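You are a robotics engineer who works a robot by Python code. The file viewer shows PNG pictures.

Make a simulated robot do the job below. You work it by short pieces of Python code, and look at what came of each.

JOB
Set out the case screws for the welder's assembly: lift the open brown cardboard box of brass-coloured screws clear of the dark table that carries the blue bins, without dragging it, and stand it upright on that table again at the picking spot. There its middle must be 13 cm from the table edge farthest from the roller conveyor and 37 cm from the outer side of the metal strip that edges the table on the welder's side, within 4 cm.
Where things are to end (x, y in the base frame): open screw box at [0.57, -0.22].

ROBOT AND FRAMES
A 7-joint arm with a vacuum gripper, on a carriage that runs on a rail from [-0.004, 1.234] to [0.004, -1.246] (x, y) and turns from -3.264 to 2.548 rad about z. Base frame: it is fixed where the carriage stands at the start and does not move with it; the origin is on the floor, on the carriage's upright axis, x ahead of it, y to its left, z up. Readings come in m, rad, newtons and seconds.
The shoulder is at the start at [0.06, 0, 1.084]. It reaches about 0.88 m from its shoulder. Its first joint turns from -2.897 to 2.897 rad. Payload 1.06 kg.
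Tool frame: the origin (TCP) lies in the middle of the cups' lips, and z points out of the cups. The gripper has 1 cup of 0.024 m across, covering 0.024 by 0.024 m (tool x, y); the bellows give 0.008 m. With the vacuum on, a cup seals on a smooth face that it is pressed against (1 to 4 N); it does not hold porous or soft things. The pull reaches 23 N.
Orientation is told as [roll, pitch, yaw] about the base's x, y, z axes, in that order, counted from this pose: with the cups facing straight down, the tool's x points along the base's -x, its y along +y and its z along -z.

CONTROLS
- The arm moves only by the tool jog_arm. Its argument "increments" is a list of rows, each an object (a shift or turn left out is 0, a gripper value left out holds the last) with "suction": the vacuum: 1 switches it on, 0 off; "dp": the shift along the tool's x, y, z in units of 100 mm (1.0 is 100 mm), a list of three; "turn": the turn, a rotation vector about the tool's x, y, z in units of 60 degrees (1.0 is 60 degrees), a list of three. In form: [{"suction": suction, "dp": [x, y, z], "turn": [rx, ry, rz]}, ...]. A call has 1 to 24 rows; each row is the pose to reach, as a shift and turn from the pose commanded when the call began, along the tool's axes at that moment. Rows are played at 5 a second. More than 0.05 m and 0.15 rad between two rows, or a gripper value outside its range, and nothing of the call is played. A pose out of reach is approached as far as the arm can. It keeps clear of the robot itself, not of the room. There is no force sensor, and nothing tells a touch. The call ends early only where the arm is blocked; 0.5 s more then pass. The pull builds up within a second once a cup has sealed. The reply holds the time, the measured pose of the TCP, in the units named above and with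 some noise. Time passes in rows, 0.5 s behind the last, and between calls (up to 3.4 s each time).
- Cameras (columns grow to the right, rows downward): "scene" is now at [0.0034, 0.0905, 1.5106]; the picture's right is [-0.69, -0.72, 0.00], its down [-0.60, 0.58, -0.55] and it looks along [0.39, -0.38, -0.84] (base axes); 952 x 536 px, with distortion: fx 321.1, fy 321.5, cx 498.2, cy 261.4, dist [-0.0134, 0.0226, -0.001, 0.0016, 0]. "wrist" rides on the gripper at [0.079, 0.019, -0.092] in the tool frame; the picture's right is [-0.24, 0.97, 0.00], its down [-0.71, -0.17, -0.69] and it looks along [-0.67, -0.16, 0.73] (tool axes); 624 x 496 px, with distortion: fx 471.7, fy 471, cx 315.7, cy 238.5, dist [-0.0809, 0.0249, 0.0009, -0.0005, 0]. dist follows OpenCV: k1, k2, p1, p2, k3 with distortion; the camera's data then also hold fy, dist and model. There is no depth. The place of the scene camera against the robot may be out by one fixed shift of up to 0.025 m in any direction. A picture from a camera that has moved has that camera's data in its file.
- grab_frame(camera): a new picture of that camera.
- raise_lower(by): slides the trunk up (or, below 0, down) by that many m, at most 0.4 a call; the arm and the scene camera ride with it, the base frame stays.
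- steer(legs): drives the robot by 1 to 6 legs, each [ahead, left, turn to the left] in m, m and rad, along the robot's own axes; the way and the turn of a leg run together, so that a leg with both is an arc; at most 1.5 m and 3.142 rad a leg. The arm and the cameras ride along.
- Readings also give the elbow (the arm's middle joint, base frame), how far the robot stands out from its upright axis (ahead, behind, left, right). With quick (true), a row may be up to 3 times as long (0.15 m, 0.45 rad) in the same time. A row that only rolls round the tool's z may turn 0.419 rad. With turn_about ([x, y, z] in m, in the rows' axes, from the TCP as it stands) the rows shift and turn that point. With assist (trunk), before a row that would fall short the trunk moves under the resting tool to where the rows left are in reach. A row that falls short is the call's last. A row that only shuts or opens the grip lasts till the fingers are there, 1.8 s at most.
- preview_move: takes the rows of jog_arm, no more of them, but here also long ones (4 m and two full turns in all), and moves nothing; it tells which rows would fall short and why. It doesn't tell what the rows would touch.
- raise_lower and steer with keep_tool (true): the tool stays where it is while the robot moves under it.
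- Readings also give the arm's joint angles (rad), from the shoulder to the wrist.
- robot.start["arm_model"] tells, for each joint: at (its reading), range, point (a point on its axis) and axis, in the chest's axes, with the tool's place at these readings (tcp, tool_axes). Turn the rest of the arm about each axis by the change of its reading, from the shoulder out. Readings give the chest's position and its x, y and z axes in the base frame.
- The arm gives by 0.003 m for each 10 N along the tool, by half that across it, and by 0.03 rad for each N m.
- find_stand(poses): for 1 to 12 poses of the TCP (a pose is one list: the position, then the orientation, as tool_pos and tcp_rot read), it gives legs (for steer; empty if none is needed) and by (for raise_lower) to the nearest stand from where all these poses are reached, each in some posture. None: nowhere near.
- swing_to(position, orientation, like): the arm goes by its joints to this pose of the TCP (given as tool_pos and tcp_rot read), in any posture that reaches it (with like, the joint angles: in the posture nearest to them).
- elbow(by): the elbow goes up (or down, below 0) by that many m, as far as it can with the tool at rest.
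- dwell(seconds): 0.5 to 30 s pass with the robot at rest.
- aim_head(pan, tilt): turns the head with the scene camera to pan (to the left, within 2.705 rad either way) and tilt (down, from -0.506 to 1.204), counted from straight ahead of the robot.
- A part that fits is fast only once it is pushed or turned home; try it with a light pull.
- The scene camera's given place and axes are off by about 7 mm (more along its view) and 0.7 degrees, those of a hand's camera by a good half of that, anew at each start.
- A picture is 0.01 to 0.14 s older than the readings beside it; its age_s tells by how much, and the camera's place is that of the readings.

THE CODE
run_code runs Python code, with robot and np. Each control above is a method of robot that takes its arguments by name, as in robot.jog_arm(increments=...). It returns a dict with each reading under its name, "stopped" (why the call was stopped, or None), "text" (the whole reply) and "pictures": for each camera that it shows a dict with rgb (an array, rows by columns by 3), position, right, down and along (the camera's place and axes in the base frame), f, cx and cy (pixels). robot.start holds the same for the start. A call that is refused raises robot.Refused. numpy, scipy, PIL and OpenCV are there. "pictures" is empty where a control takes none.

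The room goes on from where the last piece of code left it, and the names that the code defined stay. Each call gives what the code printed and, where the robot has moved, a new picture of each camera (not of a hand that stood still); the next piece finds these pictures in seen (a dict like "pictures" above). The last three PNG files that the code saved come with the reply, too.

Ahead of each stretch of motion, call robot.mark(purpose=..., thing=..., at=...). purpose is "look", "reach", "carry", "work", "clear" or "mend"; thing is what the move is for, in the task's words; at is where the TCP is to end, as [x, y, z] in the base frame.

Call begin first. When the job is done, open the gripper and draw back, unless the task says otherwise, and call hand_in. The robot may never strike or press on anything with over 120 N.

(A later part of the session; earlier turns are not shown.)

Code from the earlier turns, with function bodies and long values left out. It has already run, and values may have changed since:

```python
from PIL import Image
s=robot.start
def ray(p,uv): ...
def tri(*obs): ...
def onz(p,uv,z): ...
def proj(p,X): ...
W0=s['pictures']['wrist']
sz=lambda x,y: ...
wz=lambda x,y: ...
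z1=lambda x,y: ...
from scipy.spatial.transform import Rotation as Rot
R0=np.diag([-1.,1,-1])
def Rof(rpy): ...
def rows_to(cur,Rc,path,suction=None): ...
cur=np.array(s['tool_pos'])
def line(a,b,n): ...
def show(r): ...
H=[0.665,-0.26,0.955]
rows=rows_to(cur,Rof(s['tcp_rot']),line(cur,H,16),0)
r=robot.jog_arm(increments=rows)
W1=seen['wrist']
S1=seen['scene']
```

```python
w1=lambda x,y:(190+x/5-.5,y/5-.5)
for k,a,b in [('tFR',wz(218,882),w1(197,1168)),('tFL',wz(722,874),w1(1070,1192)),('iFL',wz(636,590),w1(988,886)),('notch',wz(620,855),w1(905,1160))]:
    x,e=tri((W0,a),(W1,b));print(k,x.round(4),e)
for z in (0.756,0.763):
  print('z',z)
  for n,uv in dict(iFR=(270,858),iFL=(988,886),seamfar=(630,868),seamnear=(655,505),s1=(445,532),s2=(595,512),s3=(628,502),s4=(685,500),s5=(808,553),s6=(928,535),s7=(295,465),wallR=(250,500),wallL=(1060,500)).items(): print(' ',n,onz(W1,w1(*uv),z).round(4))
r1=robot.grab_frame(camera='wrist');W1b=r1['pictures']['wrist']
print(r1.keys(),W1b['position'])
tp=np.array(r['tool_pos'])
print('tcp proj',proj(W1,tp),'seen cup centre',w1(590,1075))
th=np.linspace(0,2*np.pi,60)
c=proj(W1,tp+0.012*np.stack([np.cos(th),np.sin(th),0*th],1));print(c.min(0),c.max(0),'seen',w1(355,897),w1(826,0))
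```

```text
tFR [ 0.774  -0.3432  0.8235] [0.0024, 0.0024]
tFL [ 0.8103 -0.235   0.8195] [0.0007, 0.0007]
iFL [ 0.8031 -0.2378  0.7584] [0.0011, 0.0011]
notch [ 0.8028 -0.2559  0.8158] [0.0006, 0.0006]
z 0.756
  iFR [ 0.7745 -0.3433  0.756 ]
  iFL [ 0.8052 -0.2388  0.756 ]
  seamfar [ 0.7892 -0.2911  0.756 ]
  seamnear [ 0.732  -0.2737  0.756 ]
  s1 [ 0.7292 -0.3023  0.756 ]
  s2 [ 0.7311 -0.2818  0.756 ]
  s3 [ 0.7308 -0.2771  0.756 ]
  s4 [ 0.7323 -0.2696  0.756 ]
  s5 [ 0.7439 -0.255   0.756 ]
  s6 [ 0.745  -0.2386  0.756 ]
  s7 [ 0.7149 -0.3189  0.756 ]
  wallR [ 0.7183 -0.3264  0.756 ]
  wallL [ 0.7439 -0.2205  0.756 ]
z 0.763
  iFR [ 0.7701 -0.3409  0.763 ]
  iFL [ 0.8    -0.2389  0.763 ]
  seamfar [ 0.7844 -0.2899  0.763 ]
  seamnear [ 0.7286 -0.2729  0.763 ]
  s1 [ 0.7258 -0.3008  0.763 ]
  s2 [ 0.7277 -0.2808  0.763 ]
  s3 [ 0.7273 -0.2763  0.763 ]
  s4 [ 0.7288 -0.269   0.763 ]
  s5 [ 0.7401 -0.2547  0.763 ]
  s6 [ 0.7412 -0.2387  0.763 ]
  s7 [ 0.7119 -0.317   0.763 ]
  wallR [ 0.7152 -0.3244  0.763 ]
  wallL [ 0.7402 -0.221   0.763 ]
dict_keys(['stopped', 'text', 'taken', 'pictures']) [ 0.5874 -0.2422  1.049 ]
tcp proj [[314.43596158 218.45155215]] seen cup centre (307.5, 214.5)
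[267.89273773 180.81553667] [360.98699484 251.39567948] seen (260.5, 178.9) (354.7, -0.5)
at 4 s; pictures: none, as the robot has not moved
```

```python
tp=np.array(W1['position'])-Rof(r['tcp_rot'])@np.array([0.079,0.019,-0.092]);print('tcp from cam',tp)
tp=np.array(r['tool_pos'])
h=np.array([*(tp-W1['position'])[:2],0]);h/=np.linalg.norm(h);lat=np.array([-h[1],h[0],0])
def onplane(uv):
    o,d=ray(W1,(uv[0]+6.9,uv[1]+2));t=((tp-o)@h)/(d@h);P=o+t*d-tp
    return round(P@lat,4),round(P[2],4)
for n,uv in dict(cupL=(261,214),cupR=(355,214),bodyL=(198,410),bodyR=(420,410),bodyL2=(187,490),bodyR2=(436,490),fit=(238,345),hose1=(220,370),hose2=(178,408),hose3=(149,460),hose4=(155,494)).items(): print(n,onplane(uv))
Image.fromarray(W1['rgb'][160:496,120:460]).resize((1020,1008),Image.BICUBIC).save('z1.png')
```

```text
tcp from cam [ 0.66641905 -0.26121298  0.95701905]
cupL (np.float64(-0.0121), np.float64(-0.0009))
cupR (np.float64(0.0123), np.float64(-0.001))
bodyL (np.float64(-0.0195), np.float64(0.0529))
bodyR (np.float64(0.0202), np.float64(0.0529))
bodyL2 (np.float64(-0.0191), np.float64(0.0666))
bodyR2 (np.float64(0.0206), np.float64(0.0666))
fit (np.float64(-0.0138), np.float64(0.0391))
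hose1 (np.float64(-0.0166), np.float64(0.0448))
hose2 (np.float64(-0.0232), np.float64(0.0526))
hose3 (np.float64(-0.0263), np.float64(0.0619))
hose4 (np.float64(-0.0241), np.float64(0.0673))
at 4 s; pictures: z1.png
```

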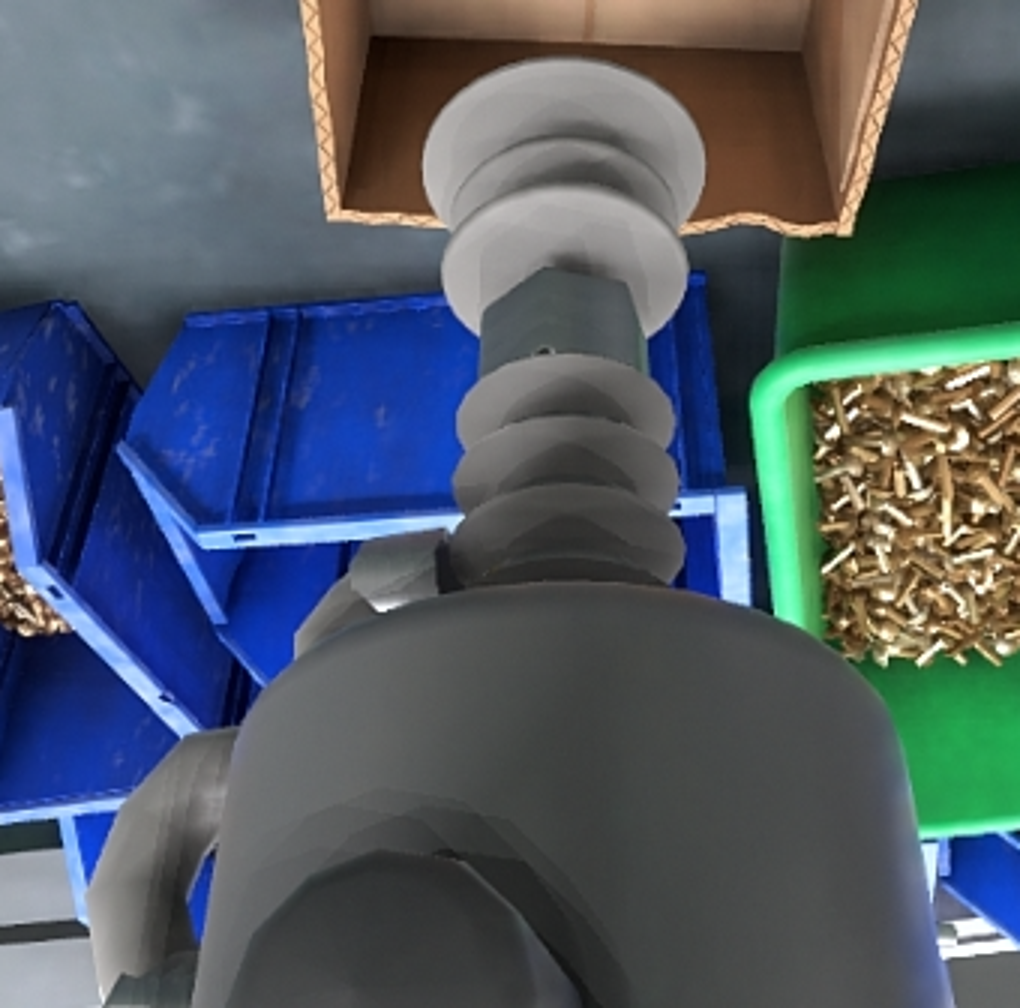

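```python
robot.mark(purpose='reach',thing='open brown cardboard box of screws',at=[0.665,-0.26,0.865])
r=robot.steer(legs=[[0.001,-0.285,0]],keep_tool=True);show(r)
if r['stopped'] is None and abs(r['tool_pos'][2]-0.955)<0.01:
    r=robot.raise_lower(by=-0.095);show(r)
```

```text
{'stopped': None, 'clock': 10.0, 'tool_pos': [0.6662, -0.2686, 0.9566], 'tcp_rot': [0.0, 0.0, -0.004], 'joint angles': [0.079, 0.871, 0.209, 1.162, -0.176, 1.127, 0.134], 'elbow': [0.3357, -0.3047, 1.2716], 'trunk travel left (down, up)': [-0.491, 0.099], 'robot x, y, heading': [-0.0008, -0.2905, -0.002], 'stands out': [0.709, 0.223, 1.734, 1.168], 'chest position': [0.001, -0.2899, 1.0835], 'chest axes': [[1.0, -0.0047, 0.0], [0.0047, 1.0, 0.0002], [0.0, -0.0002, 1.0]], 'head pan, tilt': [-0.768, 0.993]}
{'stopped': None, 'clock': 11.7, 'tool_pos': [0.665, -0.2685, 0.8621], 'tcp_rot': [0.0, 0.0, -0.004], 'joint angles': [0.079, 0.867, 0.209, 1.161, -0.176, 1.129, 0.134], 'elbow': [0.3341, -0.3055, 1.1771], 'trunk travel left (down, up)': [-0.396, 0.194], 'robot x, y, heading': [-0.0008, -0.2905, -0.002], 'stands out': [0.709, 0.223, 1.734, 1.168], 'chest position': [0.0006, -0.2892, 0.9899], 'chest axes': [[1.0, -0.0047, 0.0], [0.0047, 1.0, 0.0], [0.0, 0.0, 1.0]], 'head pan, tilt': [-0.768, 0.993]}
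at 12 s; pictures: scene, wrist
```

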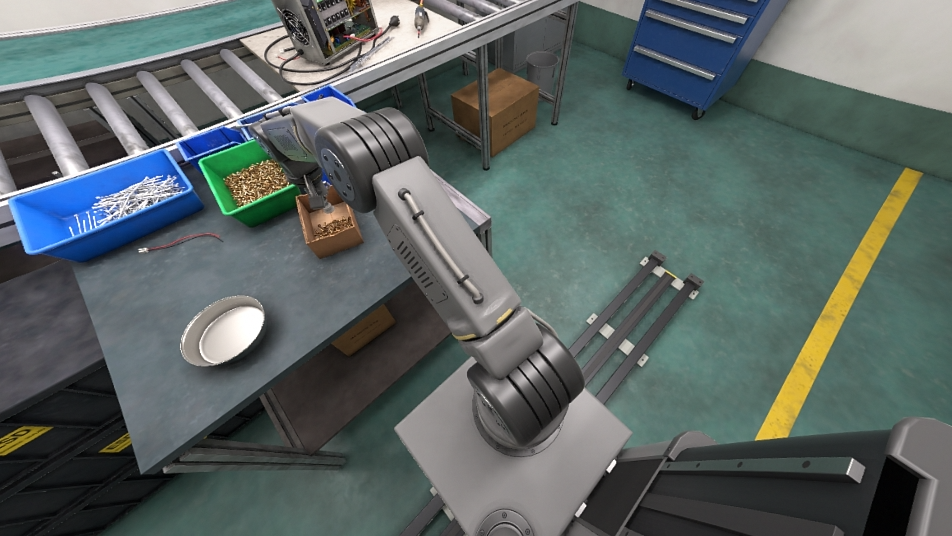

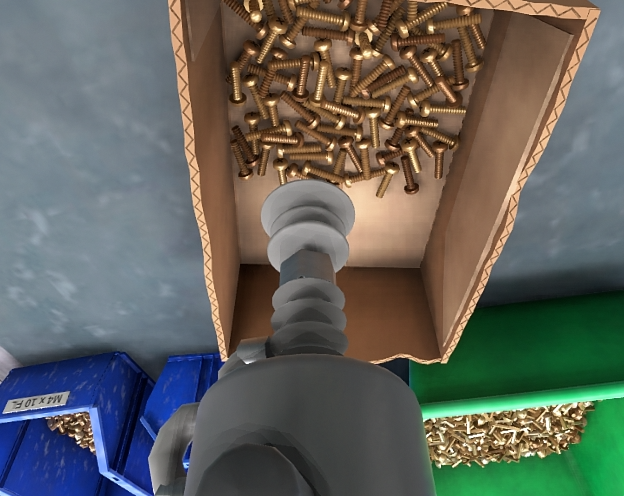

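```python
W2=seen['wrist'];S2=seen['scene'];r2=r
print({k:v for k,v in W2.items() if k!='rgb'})
Image.fromarray(W2['rgb'][100:380,200:490]).resize((1450,1400),Image.BICUBIC).save('z1.png')
Image.fromarray(S2['rgb'][90:270,230:400]).resize((1190,1260),Image.BICUBIC).save('z2.png')
```

```text
{'position': array([ 0.5865, -0.25  ,  0.9541]), 'right': array([2.396e-01, 9.709e-01, 4.000e-04]), 'down': array([ 0.7075, -0.1748,  0.6847]), 'along': array([ 0.6649, -0.1638, -0.7288]), 'f': 471.7, 'cx': 315.7, 'cy': 238.5, 'fy': 471.0, 'dist': array([-0.0809,  0.0249,  0.0009, -0.0005,  0.    ]), 'model': 'radial', 'age_s': 0.133}
at 12 s; pictures: z1.png, z2.png
```

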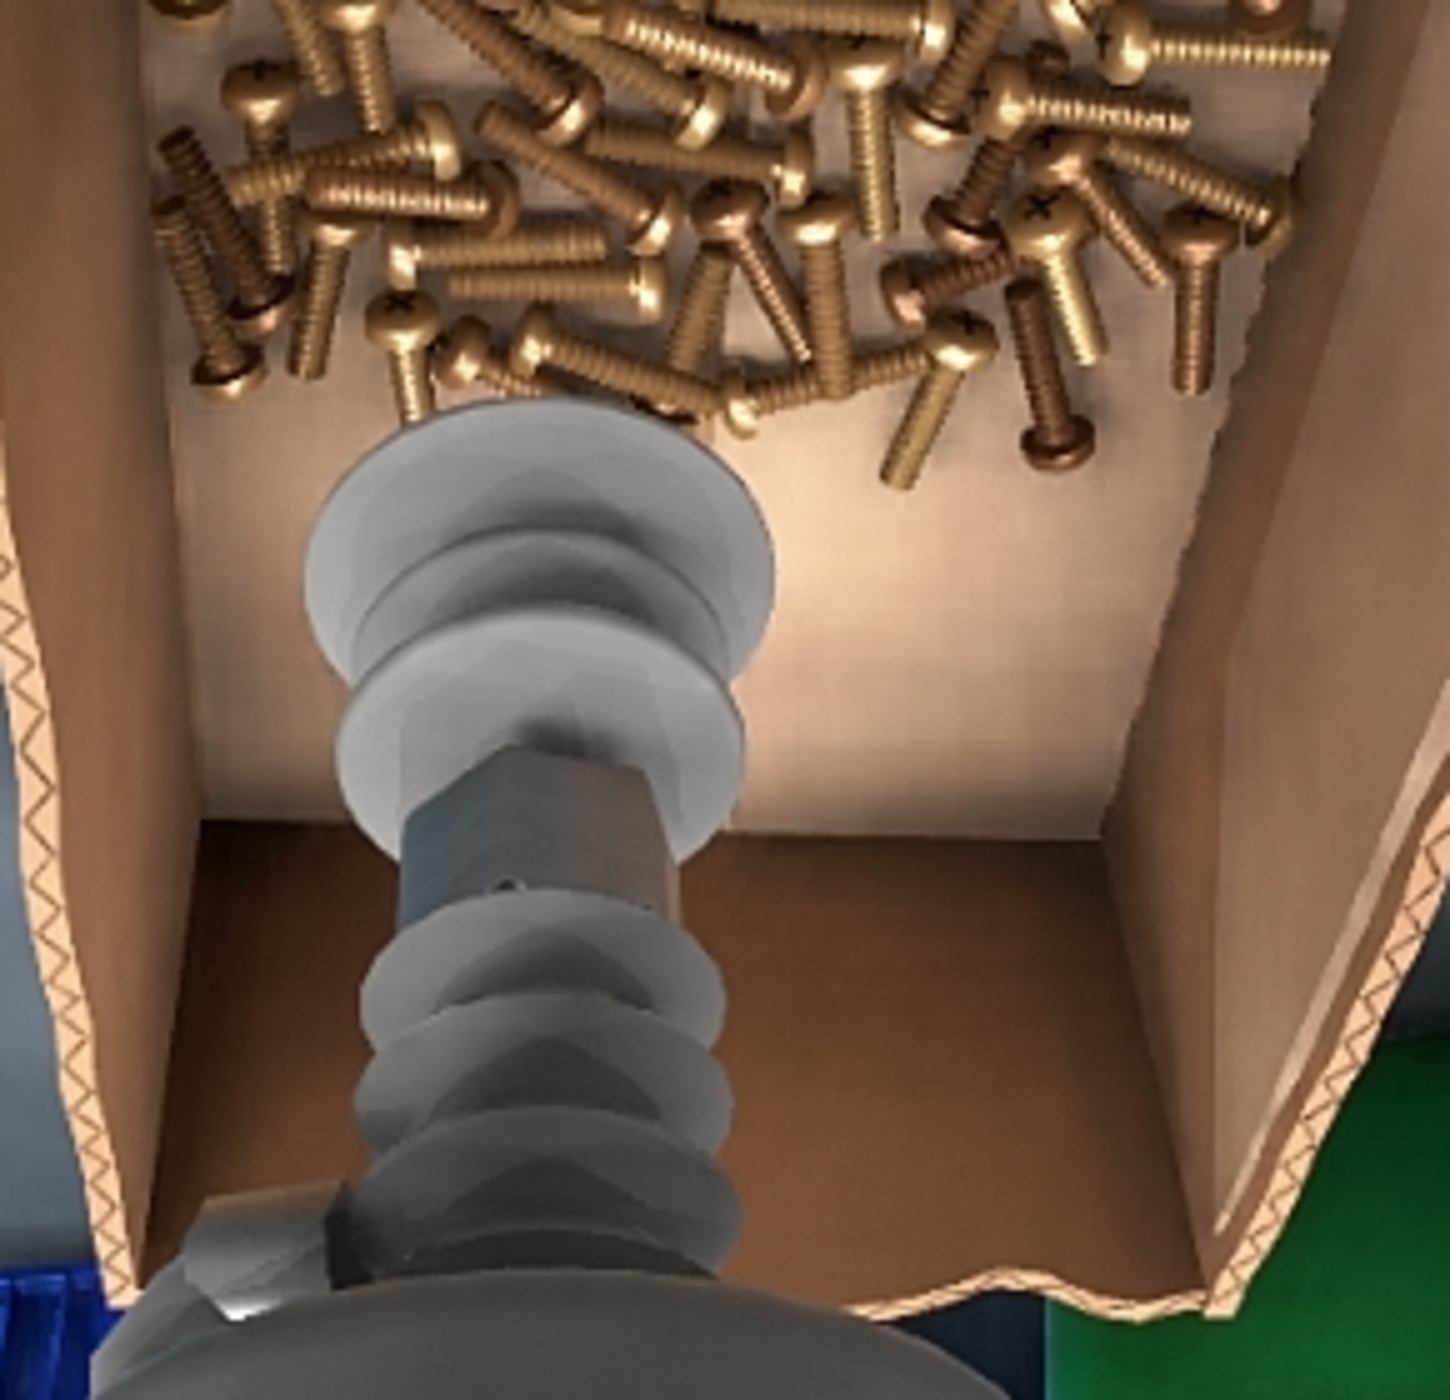

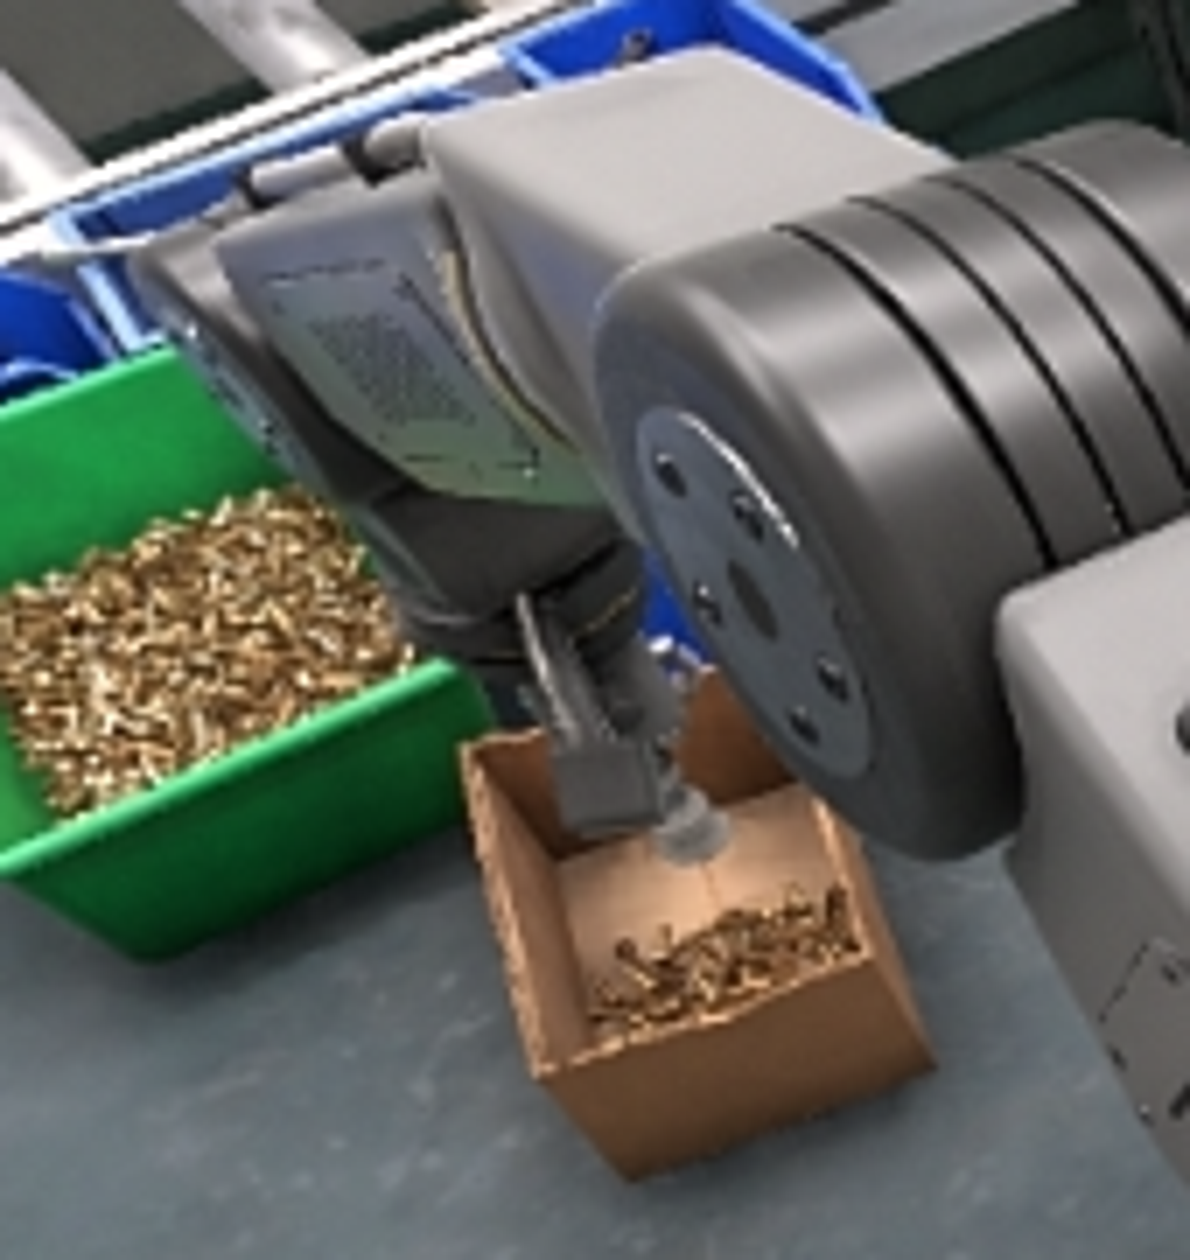

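```python
from scipy.optimize import least_squares
w2=lambda x,y:(200+x/5-.5,100+y/5-.5)
obs={'tFR':[(0,wz(218,882)),(1,w1(197,1168)),(2,w2(106,1308))],
'tFL':[(0,wz(722,874)),(1,w1(1070,1192)),(2,w2(1235,1316))],
'iFL':[(0,wz(636,590)),(1,w1(988,886)),(2,w2(1102,840))],
'iFR':[(1,w1(270,858)),(2,w2(202,820))],
'notch':[(0,wz(620,855)),(1,w1(905,1163)),(2,w2(1018,1280))],
's5':[(1,w1(808,548)),(2,w2(897,483))],
's6':[(1,w1(928,512)),(2,w2(1057,443))],
's4':[(1,w1(685,482)),(2,w2(740,410))],
's7':[(1,w1(293,447)),(2,w2(227,370))],
's8':[(1,w1(1028,468)),(2,w2(1190,388))],
's9':[(1,w1(352,450)),(2,w2(306,374))],
'h1':[(1,w1(427,402)),(2,w2(403,318))]}
for k,o in obs.items():
    x,e=tri(*[([W0,W1,W2][i],uv) for i,uv in o]);print(k,x.round(4),e)
def adj(p,q,dq=np.zeros(6)):
    Rc=np.stack([p['right'],p['down'],p['along']],1)
    U,_,Vt=np.linalg.svd(Rc);Rc=U@Vt
    pos=p['position']+Rc@(q[:3]+dq[:3]);Rn=Rc@Rot.from_rotvec(q[3:6]+dq[3:]).as_matrix()
    d=dict(p);d.update(position=pos,right=Rn[:,0],down=Rn[:,1],along=Rn[:,2]);return d
keys=list(obs)
X0=np.array([tri(*[([W0,W1,W2][i],uv) for i,uv in obs[k]])[0] for k in keys])
tcpW2=W2['position']-Rof(r2['tcp_rot'])@np.array([0.079,0.019,-0.092])
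print(tcpW2)
th=np.linspace(0,2*np.pi,180)
def res(v):
    q=v[:6];dq=v[6:24].reshape(3,6);X=v[24:].reshape(-1,3)
    cams=[adj(p,q,d) for p,d in zip([W0,W1,W2],dq)]
    e=[q[:3]/0.003,q[3:]/0.006,(dq[:,:3]/0.001).ravel(),(dq[:,3:]/0.0015).ravel()]
    for k,x in zip(keys,X):
        for i,uv in obs[k]: e.append((proj(cams[i],x)[0]-uv)/0.6)
    c=proj(adj(W2,q),tcpW2+0.012*np.stack([np.cos(th),np.sin(th),0*th],1))
    e.append(np.array([c[:,0].min()-260.5,c[:,0].max()-354.6,c[:,1].min()-178.8])/2.0)
    return np.concatenate(e)
sol=least_squares(res,np.concatenate([np.zeros(24),X0.ravel()]),x_scale=0.001,diff_step=None)
q=sol.x[:6];print(q.round(4),sol.cost)
cov=np.linalg.inv(sol.jac.T@sol.jac);sd=np.sqrt(np.diag(cov))
for k,x,d in zip(keys,sol.x[24:].reshape(-1,3),sd[24:].reshape(-1,3)): print(k,x.round(4),d.round(4))
```

```text
tFR [ 0.7731 -0.3435  0.8249] [0.0033, 0.0016, 0.0018]
tFL [ 0.8104 -0.235   0.8201] [0.0009, 0.0008, 0.001]
iFL [ 0.8032 -0.238   0.7585] [0.0014, 0.0009, 0.0005]
iFR [ 0.7706 -0.3413  0.7621] [0.0001, 0.0001]
notch [ 0.8035 -0.2561  0.8163] [0.0012, 0.0006, 0.0012]
s5 [ 0.739  -0.2544  0.7637] [0.0002, 0.0002]
s6 [ 0.7369 -0.238   0.7649] [0.0002, 0.0002]
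s4 [ 0.7257 -0.2681  0.7643] [0.0001, 0.0001]
s7 [ 0.7092 -0.3162  0.7636] [0.0001, 0.0001]
s8 [ 0.7345 -0.2242  0.7633] [0.0003, 0.0003]
s9 [ 0.7113 -0.3088  0.7639] [0.0002, 0.0002]
h1 [ 0.7074 -0.2976  0.7639] [0.0001, 0.0001]
[ 0.66542337 -0.26931585  0.8621    ]
[ 0.0019  0.0011  0.001  -0.0068  0.0024  0.0037] 5.717566540093478
tFR [ 0.7725 -0.3408  0.8304] [0.0024 0.0015 0.0028]
tFL [ 0.8057 -0.2339  0.8282] [0.003  0.0012 0.003 ]
iFL [ 0.8005 -0.2368  0.7671] [0.0027 0.0014 0.0033]
iFR [ 0.7698 -0.3371  0.7684] [0.003  0.0019 0.004 ]
notch [ 0.7993 -0.2545  0.8243] [0.0029 0.0012 0.003 ]
s5 [ 0.7391 -0.2522  0.7699] [0.0028 0.0013 0.004 ]
s6 [ 0.7372 -0.2362  0.7708] [0.0027 0.0013 0.0039]
s4 [ 0.7258 -0.2656  0.7708] [0.0027 0.0013 0.004 ]
s7 [ 0.7093 -0.3122  0.7705] [0.0025 0.0017 0.0041]
s8 [ 0.735  -0.2227  0.7691] [0.0027 0.0013 0.0039]
s9 [ 0.7114 -0.305   0.7708] [0.0025 0.0016 0.0041]
h1 [ 0.7075 -0.2941  0.7709] [0.0025 0.0015 0.0042]
at 12 s; pictures: none, as the robot has not moved
```

```python
dq=sol.x[6:24].reshape(3,6)
W1a=adj(W1,q,dq[1]);W2a=adj(W2,q,dq[2])
P={n:onz(W1a,w1(*uv),0.7685) for n,uv in dict(iFR=(270,858),iFL=(988,886),seamfar=(630,868),seamnear=(655,505),s1=(445,532),s2=(595,512),s3=(628,502),s4=(685,500),s5=(808,553),wallR=(250,500),wallL=(1060,500)).items()}
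for n in P:print(n,P[n].round(4))
G=np.array([0.7435,-0.288])
print({n:round(np.linalg.norm(P[n][:2]-G),4) for n in P})
def rows_pose(cur,Rc,path,rots,suction=None):
    out=[]
    for Pn,Rn in zip(path,rots):
        rr={'dp':list(map(float,Rc.T@(np.array(Pn)-cur)*10)),'turn':list(map(float,Rot.from_matrix(Rc.T@Rn).as_rotvec()/(np.pi/3)))}
        if suction is not None: rr['suction']=suction
        out.append(rr)
    return out
cur=np.array(r2['tool_pos']);Rc=Rof(r2['tcp_rot'])
lean=-0.04
Rg=Rof([0,lean,0]);print('tool z',Rg[:,2])
def bez(ps,n):
    ps=np.array(ps,float);out=[];ts=[]
    for i in range(n):
        t=(1-np.cos(np.pi*(i+1)/n))/2;a=ps
        while len(a)>1:a=a[:-1]*(1-t)+a[1:]*t
        out.append(a[0]);ts.append(t)
    return out,ts
def slerp(Ra,Rb,t): return Ra@Rot.from_rotvec(t*Rot.from_matrix(Ra.T@Rb).as_rotvec()).as_matrix()
PG=[G[0],G[1],0.783]
path,ts=bez([cur,[0.73,-0.285,0.862],[G[0],G[1],0.84],PG],10)
rows=rows_pose(cur,Rc,path,[slerp(Rc,Rg,t) for t in ts],0)
print(np.array(path).round(3))
print(robot.preview_move(increments=rows+rows_pose(cur,Rc,[[G[0],G[1],0.755],[G[0],G[1],0.83]],[Rg,Rg]))['text'])
```

```text
iFR [ 0.7698 -0.337   0.7685]
iFL [ 0.7997 -0.2369  0.7685]
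seamfar [ 0.7841 -0.287   0.7685]
seamnear [ 0.7291 -0.2702  0.7685]
s1 [ 0.7263 -0.2976  0.7685]
s2 [ 0.7282 -0.278   0.7685]
s3 [ 0.7279 -0.2735  0.7685]
s4 [ 0.7294 -0.2663  0.7685]
s5 [ 0.7406 -0.2524  0.7685]
wallR [ 0.7158 -0.3206  0.7685]
wallL [ 0.7407 -0.2192  0.7685]
{'iFR': np.float64(0.0556), 'iFL': np.float64(0.076), 'seamfar': np.float64(0.0406), 'seamnear': np.float64(0.0229), 's1': np.float64(0.0197), 's2': np.float64(0.0183), 's3': np.float64(0.0213), 's4': np.float64(0.0259), 's5': np.float64(0.0358), 'wallR': np.float64(0.0428), 'wallL': np.float64(0.0688)}
tool z [ 0.03998933  0.         -0.99920011]
[[ 0.67  -0.27   0.862]
 [ 0.682 -0.273  0.861]
 [ 0.699 -0.277  0.859]
 [ 0.715 -0.281  0.854]
 [ 0.729 -0.284  0.844]
 [ 0.737 -0.286  0.83 ]
 [ 0.741 -0.288  0.814]
 [ 0.743 -0.288  0.798]
 [ 0.743 -0.288  0.787]
 [ 0.744 -0.288  0.783]]
every row is in reach
at 12 s; pictures: scene, wrist
```

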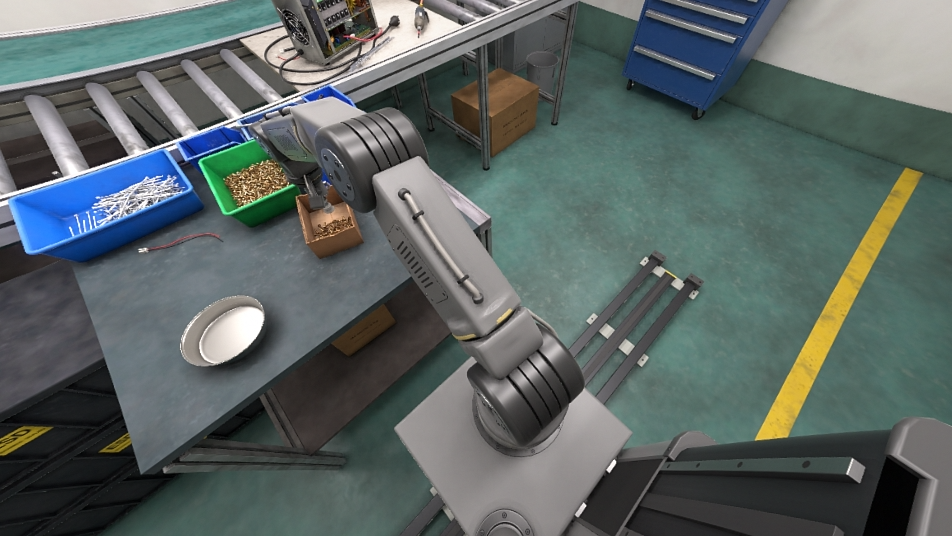

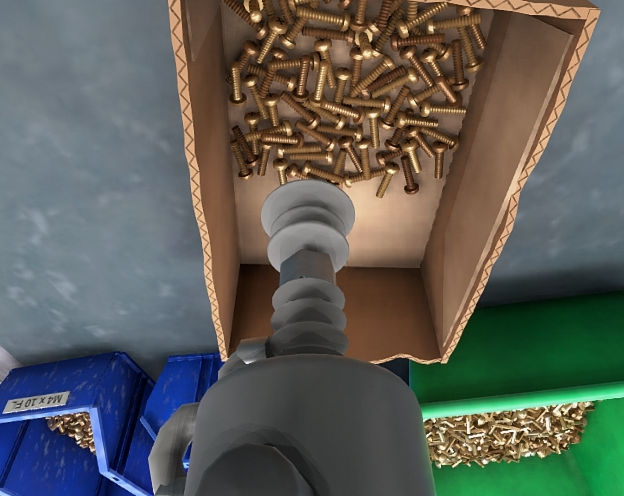

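```python
robot.mark(purpose='reach',thing='open brown cardboard box of screws',at=[float(G[0]),float(G[1]),0.762])
r=robot.jog_arm(increments=rows);show(r);r3=r
```

```text
{'stopped': None, 'clock': 14.0, 'tool_pos': [0.7442, -0.2872, 0.7822], 'tcp_rot': [0.002, -0.038, -0.003], 'joint angles': [0.042, 1.323, 0.185, 0.518, -0.187, 1.272, 0.051], 'elbow': [0.3919, -0.2979, 1.0345], "joints allow a turn about the tool's z of": [3.142, -3.142], 'trunk travel left (down, up)': [-0.396, 0.194], 'robot x, y, heading': [-0.0008, -0.2905, -0.002], 'stands out': [0.782, 0.223, 1.734, 1.168], 'chest position': [0.0007, -0.2891, 0.9899], 'chest axes': [[1.0, -0.0047, -0.0001], [0.0047, 1.0, 0.0], [0.0001, 0.0, 1.0]], 'head pan, tilt': [-0.768, 0.993]}
at 14 s; pictures: scene, wrist
```

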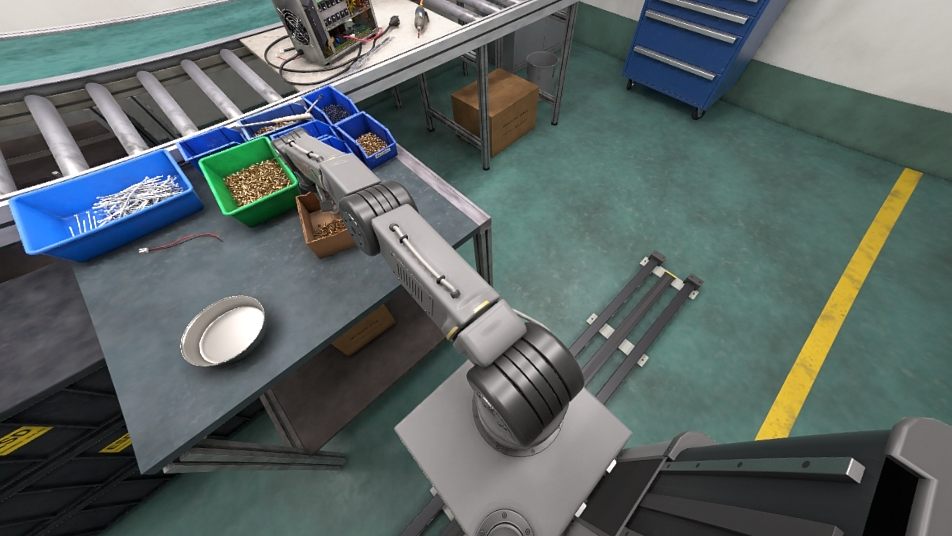

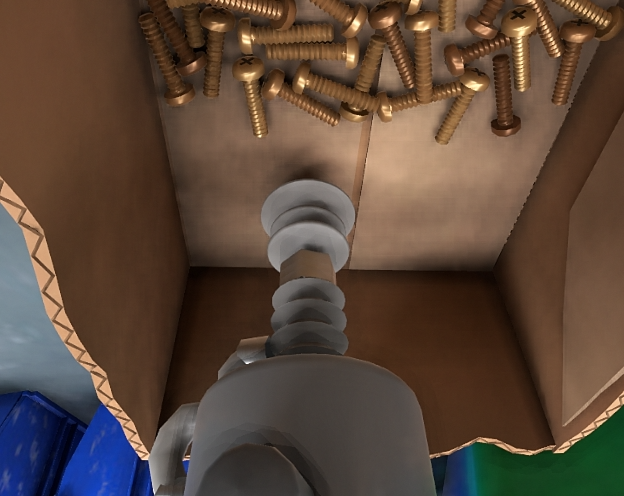

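```python
W3=seen['wrist']
print({k:v for k,v in W3.items() if k!='rgb'})
Image.fromarray(W3['rgb'][30:300,150:540]).resize((1560,1080),Image.BICUBIC).save('z1.png')
Image.fromarray(W3['rgb'][400:496,420:624]).resize((1224,576),Image.BICUBIC).save('z2.png')
```

```text
{'position': array([ 0.6623, -0.2689,  0.8716]), 'right': array([0.2391, 0.9709, 0.0111]), 'down': array([ 0.6818, -0.176 ,  0.7099]), 'along': array([ 0.6913, -0.1622, -0.7042]), 'f': 471.7, 'cx': 315.7, 'cy': 238.5, 'fy': 471.0, 'dist': array([-0.0809,  0.0249,  0.0009, -0.0005,  0.    ]), 'model': 'radial', 'age_s': 0.119}
at 14 s; pictures: z1.png, z2.png
```

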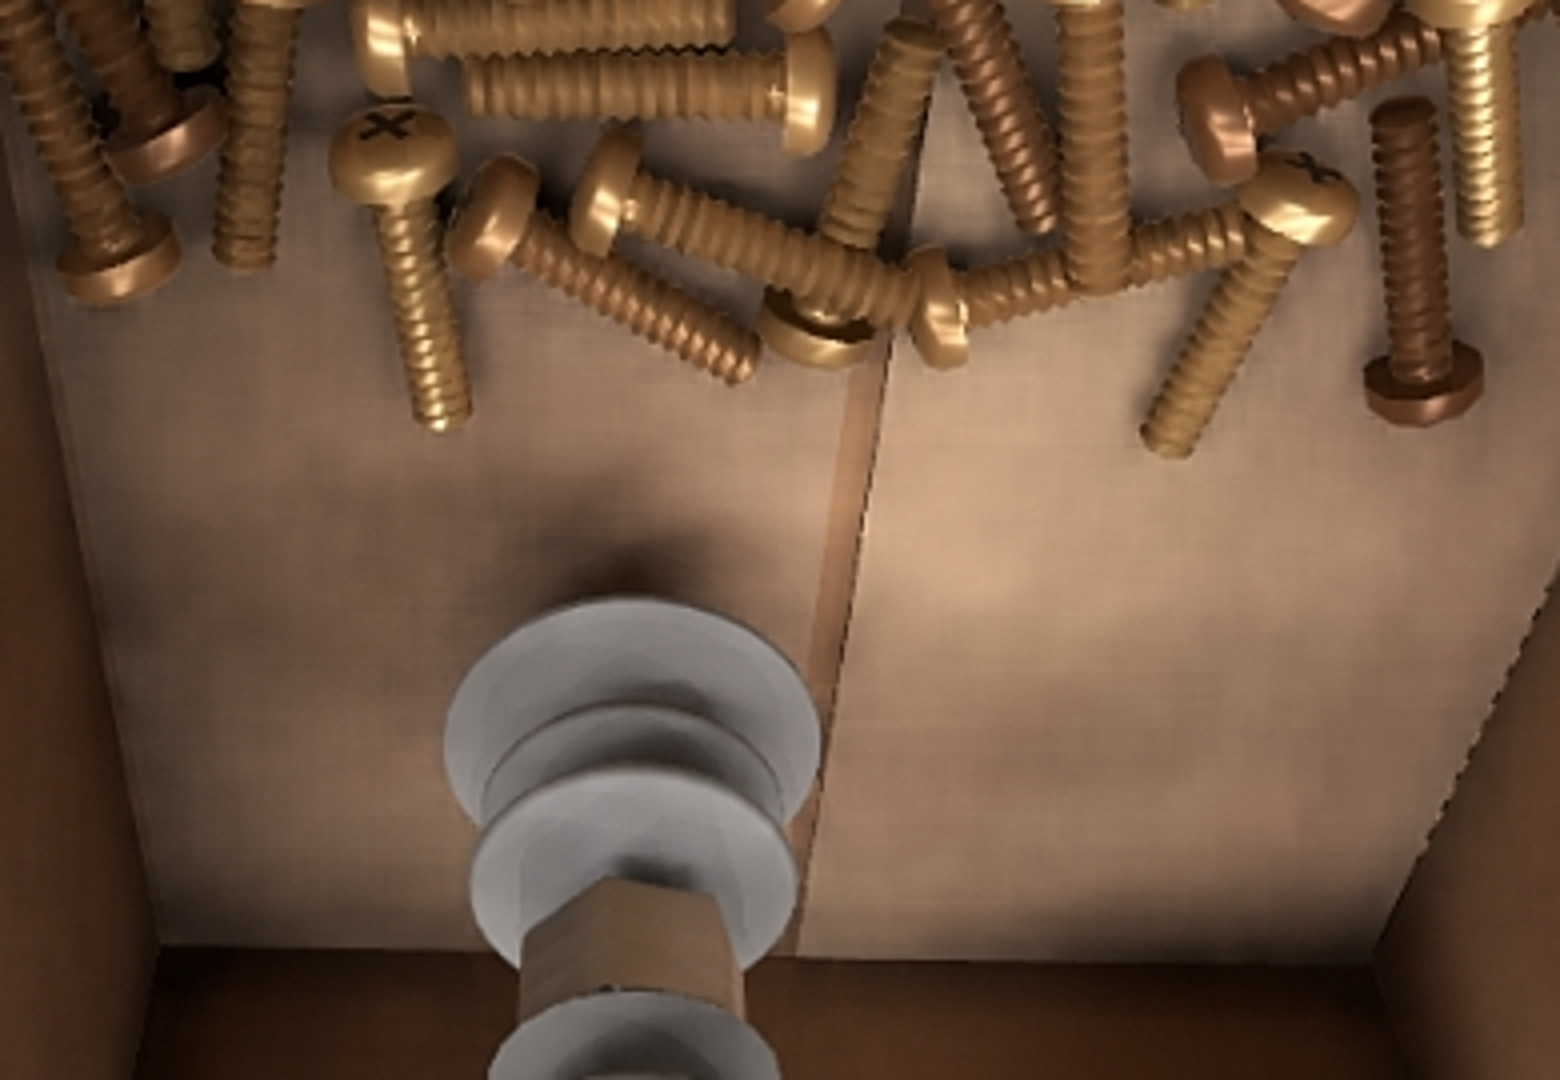

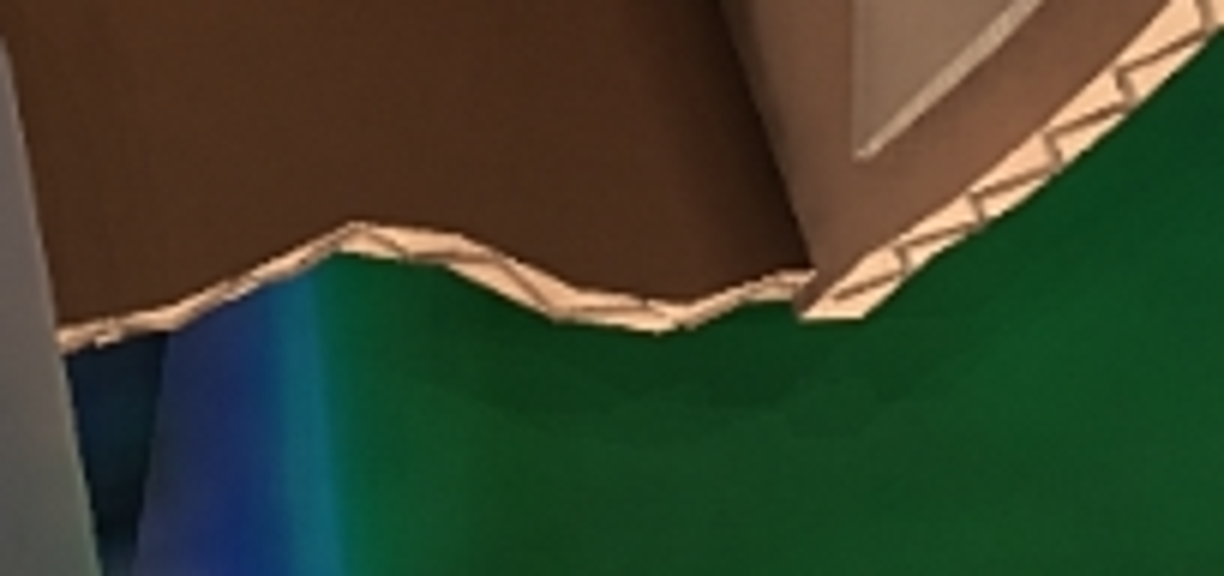

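```python
w3=lambda x,y:(150+x/4-.5,30+y/4-.5)
for k,uv in dict(iFR=(162,945),iFL=(1374,965),s5=(1167,445),s6=(1423,388),s4=(940,310),s7=(118,265),s9=(245,258),h1=(393,155)).items(): obs[k].append((3,w3(*uv)))
obs['tFL'].append((3,(420+865/6-.5,400+320/6-.5)))
obs['s1']=[(1,w1(444,528)),(3,w3(442,420))]
obs['s2']=[(1,w1(592,503)),(3,w3(745,365))]
obs['seamfar']=[(1,w1(637,868)),(3,w3(798,957))]
obs.pop('notch',None)
CW=[W0,W1,W2,W3];keys=list(obs)
X0=np.array([tri(*[(CW[i],uv) for i,uv in obs[k]])[0] for k in keys])
def res(v):
    q=v[:6];dq=v[6:30].reshape(4,6);X=v[30:].reshape(-1,3)
    cams=[adj(p,q,d) for p,d in zip(CW,dq)]
    e=[q[:3]/0.003,q[3:]/0.006,(dq[:,:3]/0.0007).ravel(),(dq[:,3:]/0.0015).ravel()]
    for k,x in zip(keys,X):
        for i,uv in obs[k]: e.append((proj(cams[i],x)[0]-uv)/0.8)
    c=proj(adj(W2,q),tcpW2+0.012*np.stack([np.cos(th),np.sin(th),0*th],1))
    e.append(np.array([c[:,0].min()-260.5,c[:,0].max()-354.6,c[:,1].min()-178.8])/2.0)
    return np.concatenate(e)
sol=least_squares(res,np.concatenate([np.zeros(30),X0.ravel()]),x_scale=0.001)
q=sol.x[:6];print(q.round(4),sol.cost)
cov=np.linalg.inv(sol.jac.T@sol.jac);sd=np.sqrt(np.diag(cov))
for k,x0,x,d in zip(keys,X0,sol.x[30:].reshape(-1,3),sd[30:].reshape(-1,3)): print(k,x0.round(4),x.round(4),d.round(4))
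```

```text
[ 0.0015  0.0013  0.001  -0.0046  0.0056  0.0062] 9.493382952830565
tFR [ 0.7731 -0.3435  0.8249] [ 0.7733 -0.3404  0.8292] [0.002  0.0011 0.0023]
tFL [ 0.8056 -0.2349  0.8238] [ 0.8061 -0.2331  0.8279] [0.002  0.0008 0.0021]
iFL [ 0.8023 -0.2375  0.7599] [ 0.8017 -0.2357  0.7657] [0.0022 0.0009 0.0024]
iFR [ 0.7718 -0.3413  0.7612] [ 0.7712 -0.3368  0.766 ] [0.0023 0.0013 0.0028]
s5 [ 0.7345 -0.2537  0.7709] [ 0.7401 -0.2512  0.7681] [0.0021 0.0008 0.0028]
s6 [ 0.7324 -0.238   0.7723] [ 0.7384 -0.235   0.7695] [0.0019 0.0009 0.0025]
s4 [ 0.7214 -0.2668  0.7716] [ 0.7252 -0.2645  0.7706] [0.0021 0.0008 0.0031]
s7 [ 0.7121 -0.3175  0.7586] [ 0.7112 -0.3122  0.7673] [0.0019 0.0012 0.003 ]
s8 [ 0.7345 -0.2242  0.7633] [ 0.7357 -0.2214  0.7678] [0.0026 0.0009 0.0037]
s9 [ 0.7139 -0.3095  0.7592] [ 0.7124 -0.3043  0.7685] [0.002  0.0011 0.0032]
h1 [ 0.7087 -0.2975  0.7613] [ 0.708  -0.2933  0.7695] [0.0019 0.001  0.0032]
s1 [ 0.7256 -0.2997  0.7636] [ 0.7241 -0.2956  0.7719] [0.0033 0.0015 0.0053]
s2 [ 0.7167 -0.2775  0.7819] [ 0.726  -0.2767  0.7703] [0.0033 0.0009 0.0054]
seamfar [ 0.7811 -0.2868  0.7679] [ 0.7851 -0.2847  0.7674] [0.0026 0.0009 0.0028]
at 14 s; pictures: none, as the robot has not moved
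```

```python
cur=np.array(r3['tool_pos']);Rc=Rof(r3['tcp_rot'])
tgt=cur+np.array([-0.001,0,0.7605-cur[2]])
rows=rows_to(cur,Rc,line(cur,tgt,5),0)
rows[-1]['suction']=1
rows+= [dict(rows[-1]) for i in range(3)]
print(robot.preview_move(increments=rows)['text'])
robot.mark(purpose='reach',thing='open brown cardboard box of screws',at=tgt.round(4).tolist())
r=robot.jog_arm(increments=rows);show(r);r4=r;print(r['text'])
```

```text
every row is in reach
{'stopped': None, 'clock': 15.7, 'tool_pos': [0.7464, -0.2887, 0.7709], 'tcp_rot': [-0.007, -0.076, -0.007], 'joint angles': [0.044, 1.318, 0.178, 0.565, -0.192, 1.194, 0.061], 'elbow': [0.3884, -0.2986, 1.0366], "joints allow a turn about the tool's z of": [3.142, -3.142], 'trunk travel left (down, up)': [-0.396, 0.194], 'robot x, y, heading': [-0.0008, -0.2905, -0.002], 'stands out': [0.783, 0.223, 1.734, 1.168], 'chest position': [-0.0012, -0.2895, 0.9882], 'chest axes': [[1.0, -0.0047, 0.0016], [0.0047, 1.0, 0.0], [-0.0016, 0.0, 1.0]], 'head pan, tilt': [-0.768, 0.993]}
clock: 15.7
tool_pos: [0.7464, -0.2887, 0.7709]
tcp_rot: [-0.007, -0.076, -0.007]
joint angles: [0.044, 1.318, 0.178, 0.565, -0.192, 1.194, 0.061]
elbow: [0.3884, -0.2986, 1.0366]
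joints allow a turn about the tool's z of: [3.142, -3.142]
trunk travel left (down, up): [-0.396, 0.194]
robot x, y, heading: [-0.0008, -0.2905, -0.002]
stands out: [0.783, 0.223, 1.734, 1.168]
chest position: [-0.0012, -0.2895, 0.9882]
chest axes: [[1.0, -0.0047, 0.0016], [0.0047, 1.0, 0.0], [-0.0016, 0.0, 1.0]]
head pan, tilt: [-0.768, 0.993]
at 16 s; pictures: scene, wrist
```

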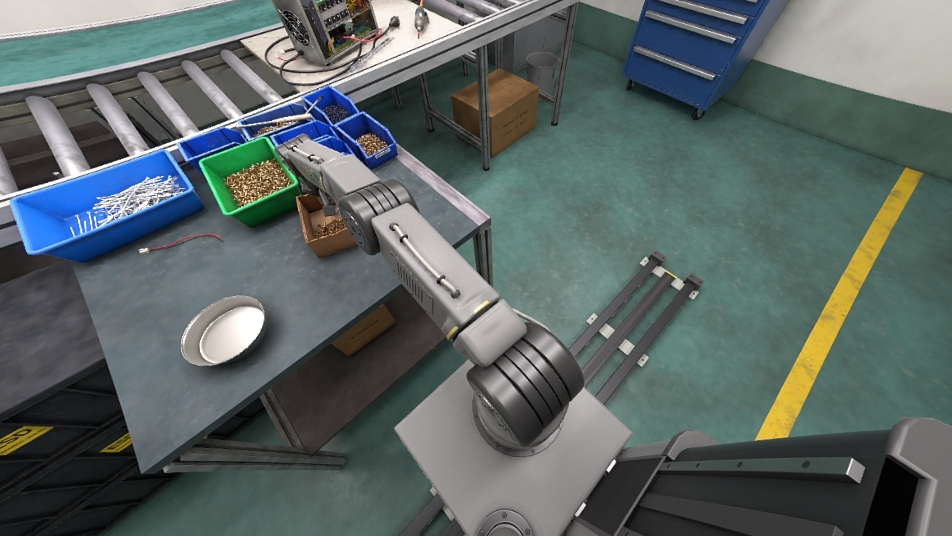

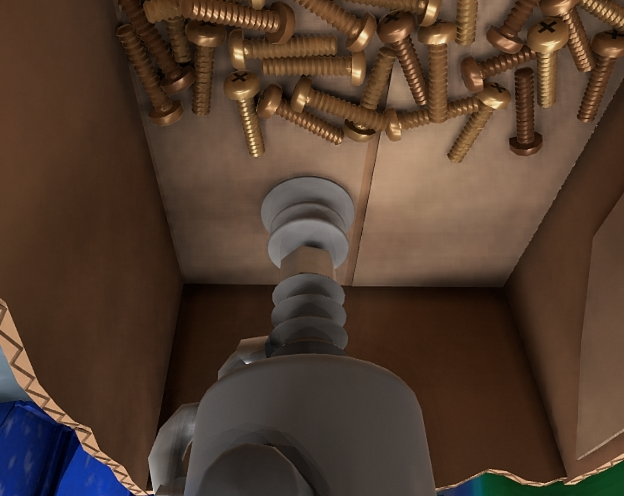

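```python
W4=seen['wrist'];S4=seen['scene']
print({k:v for k,v in W4.items() if k!='rgb'})
XX=dict(zip(keys,sol.x[30:].reshape(-1,3)))
W4a=adj(W4,q)
for k in ['iFR','iFL','s1','s5','s6','h1','tFL','tFR','seamfar']: print(k,proj(W4a,XX[k]).round(1))
a=np.hstack([W3['rgb'][150:496,120:420],W4['rgb'][150:496,120:420]])
Image.fromarray(a).resize((1800,1038),Image.BICUBIC).save('z1.png')
fr=[robot.grab_frame(camera='scene')['pictures']['scene']['rgb'].astype(float) for i in range(6)]
av=np.mean(fr,0)
av=(255*(av/255)**0.7).astype(np.uint8)
Image.fromarray(av[125:265,255:395]).resize((1260,1260),Image.BICUBIC).save('z2.png')
b=(255*(S2['rgb']/255)**0.6).astype(np.uint8)
Image.fromarray(b[150:230,280:360]).resize((1200,1200),Image.BICUBIC).save('z3.png')
```

```text
{'position': array([ 0.6618, -0.2688,  0.8574]), 'right': array([0.2406, 0.9705, 0.0112]), 'down': array([ 0.6552, -0.171 ,  0.7358]), 'along': array([ 0.7162, -0.1697, -0.677 ]), 'f': 471.7, 'cx': 315.7, 'cy': 238.5, 'fy': 471.0, 'dist': array([-0.0809,  0.0249,  0.0009, -0.0005,  0.    ]), 'model': 'radial', 'age_s': 0.119}
iFR [[182.  282.9]]
iFL [[502.  286.4]]
s1 [[253.  153.5]]
s5 [[451.3 157.9]]
s6 [[521.6 142.8]]
h1 [[238.4  83.1]]
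tFL [[576.  487.8]]
tFR [[130.4 499.4]]
seamfar [[349.9 285.7]]
at 16 s; pictures: z1.png, z2.png, z3.png
```

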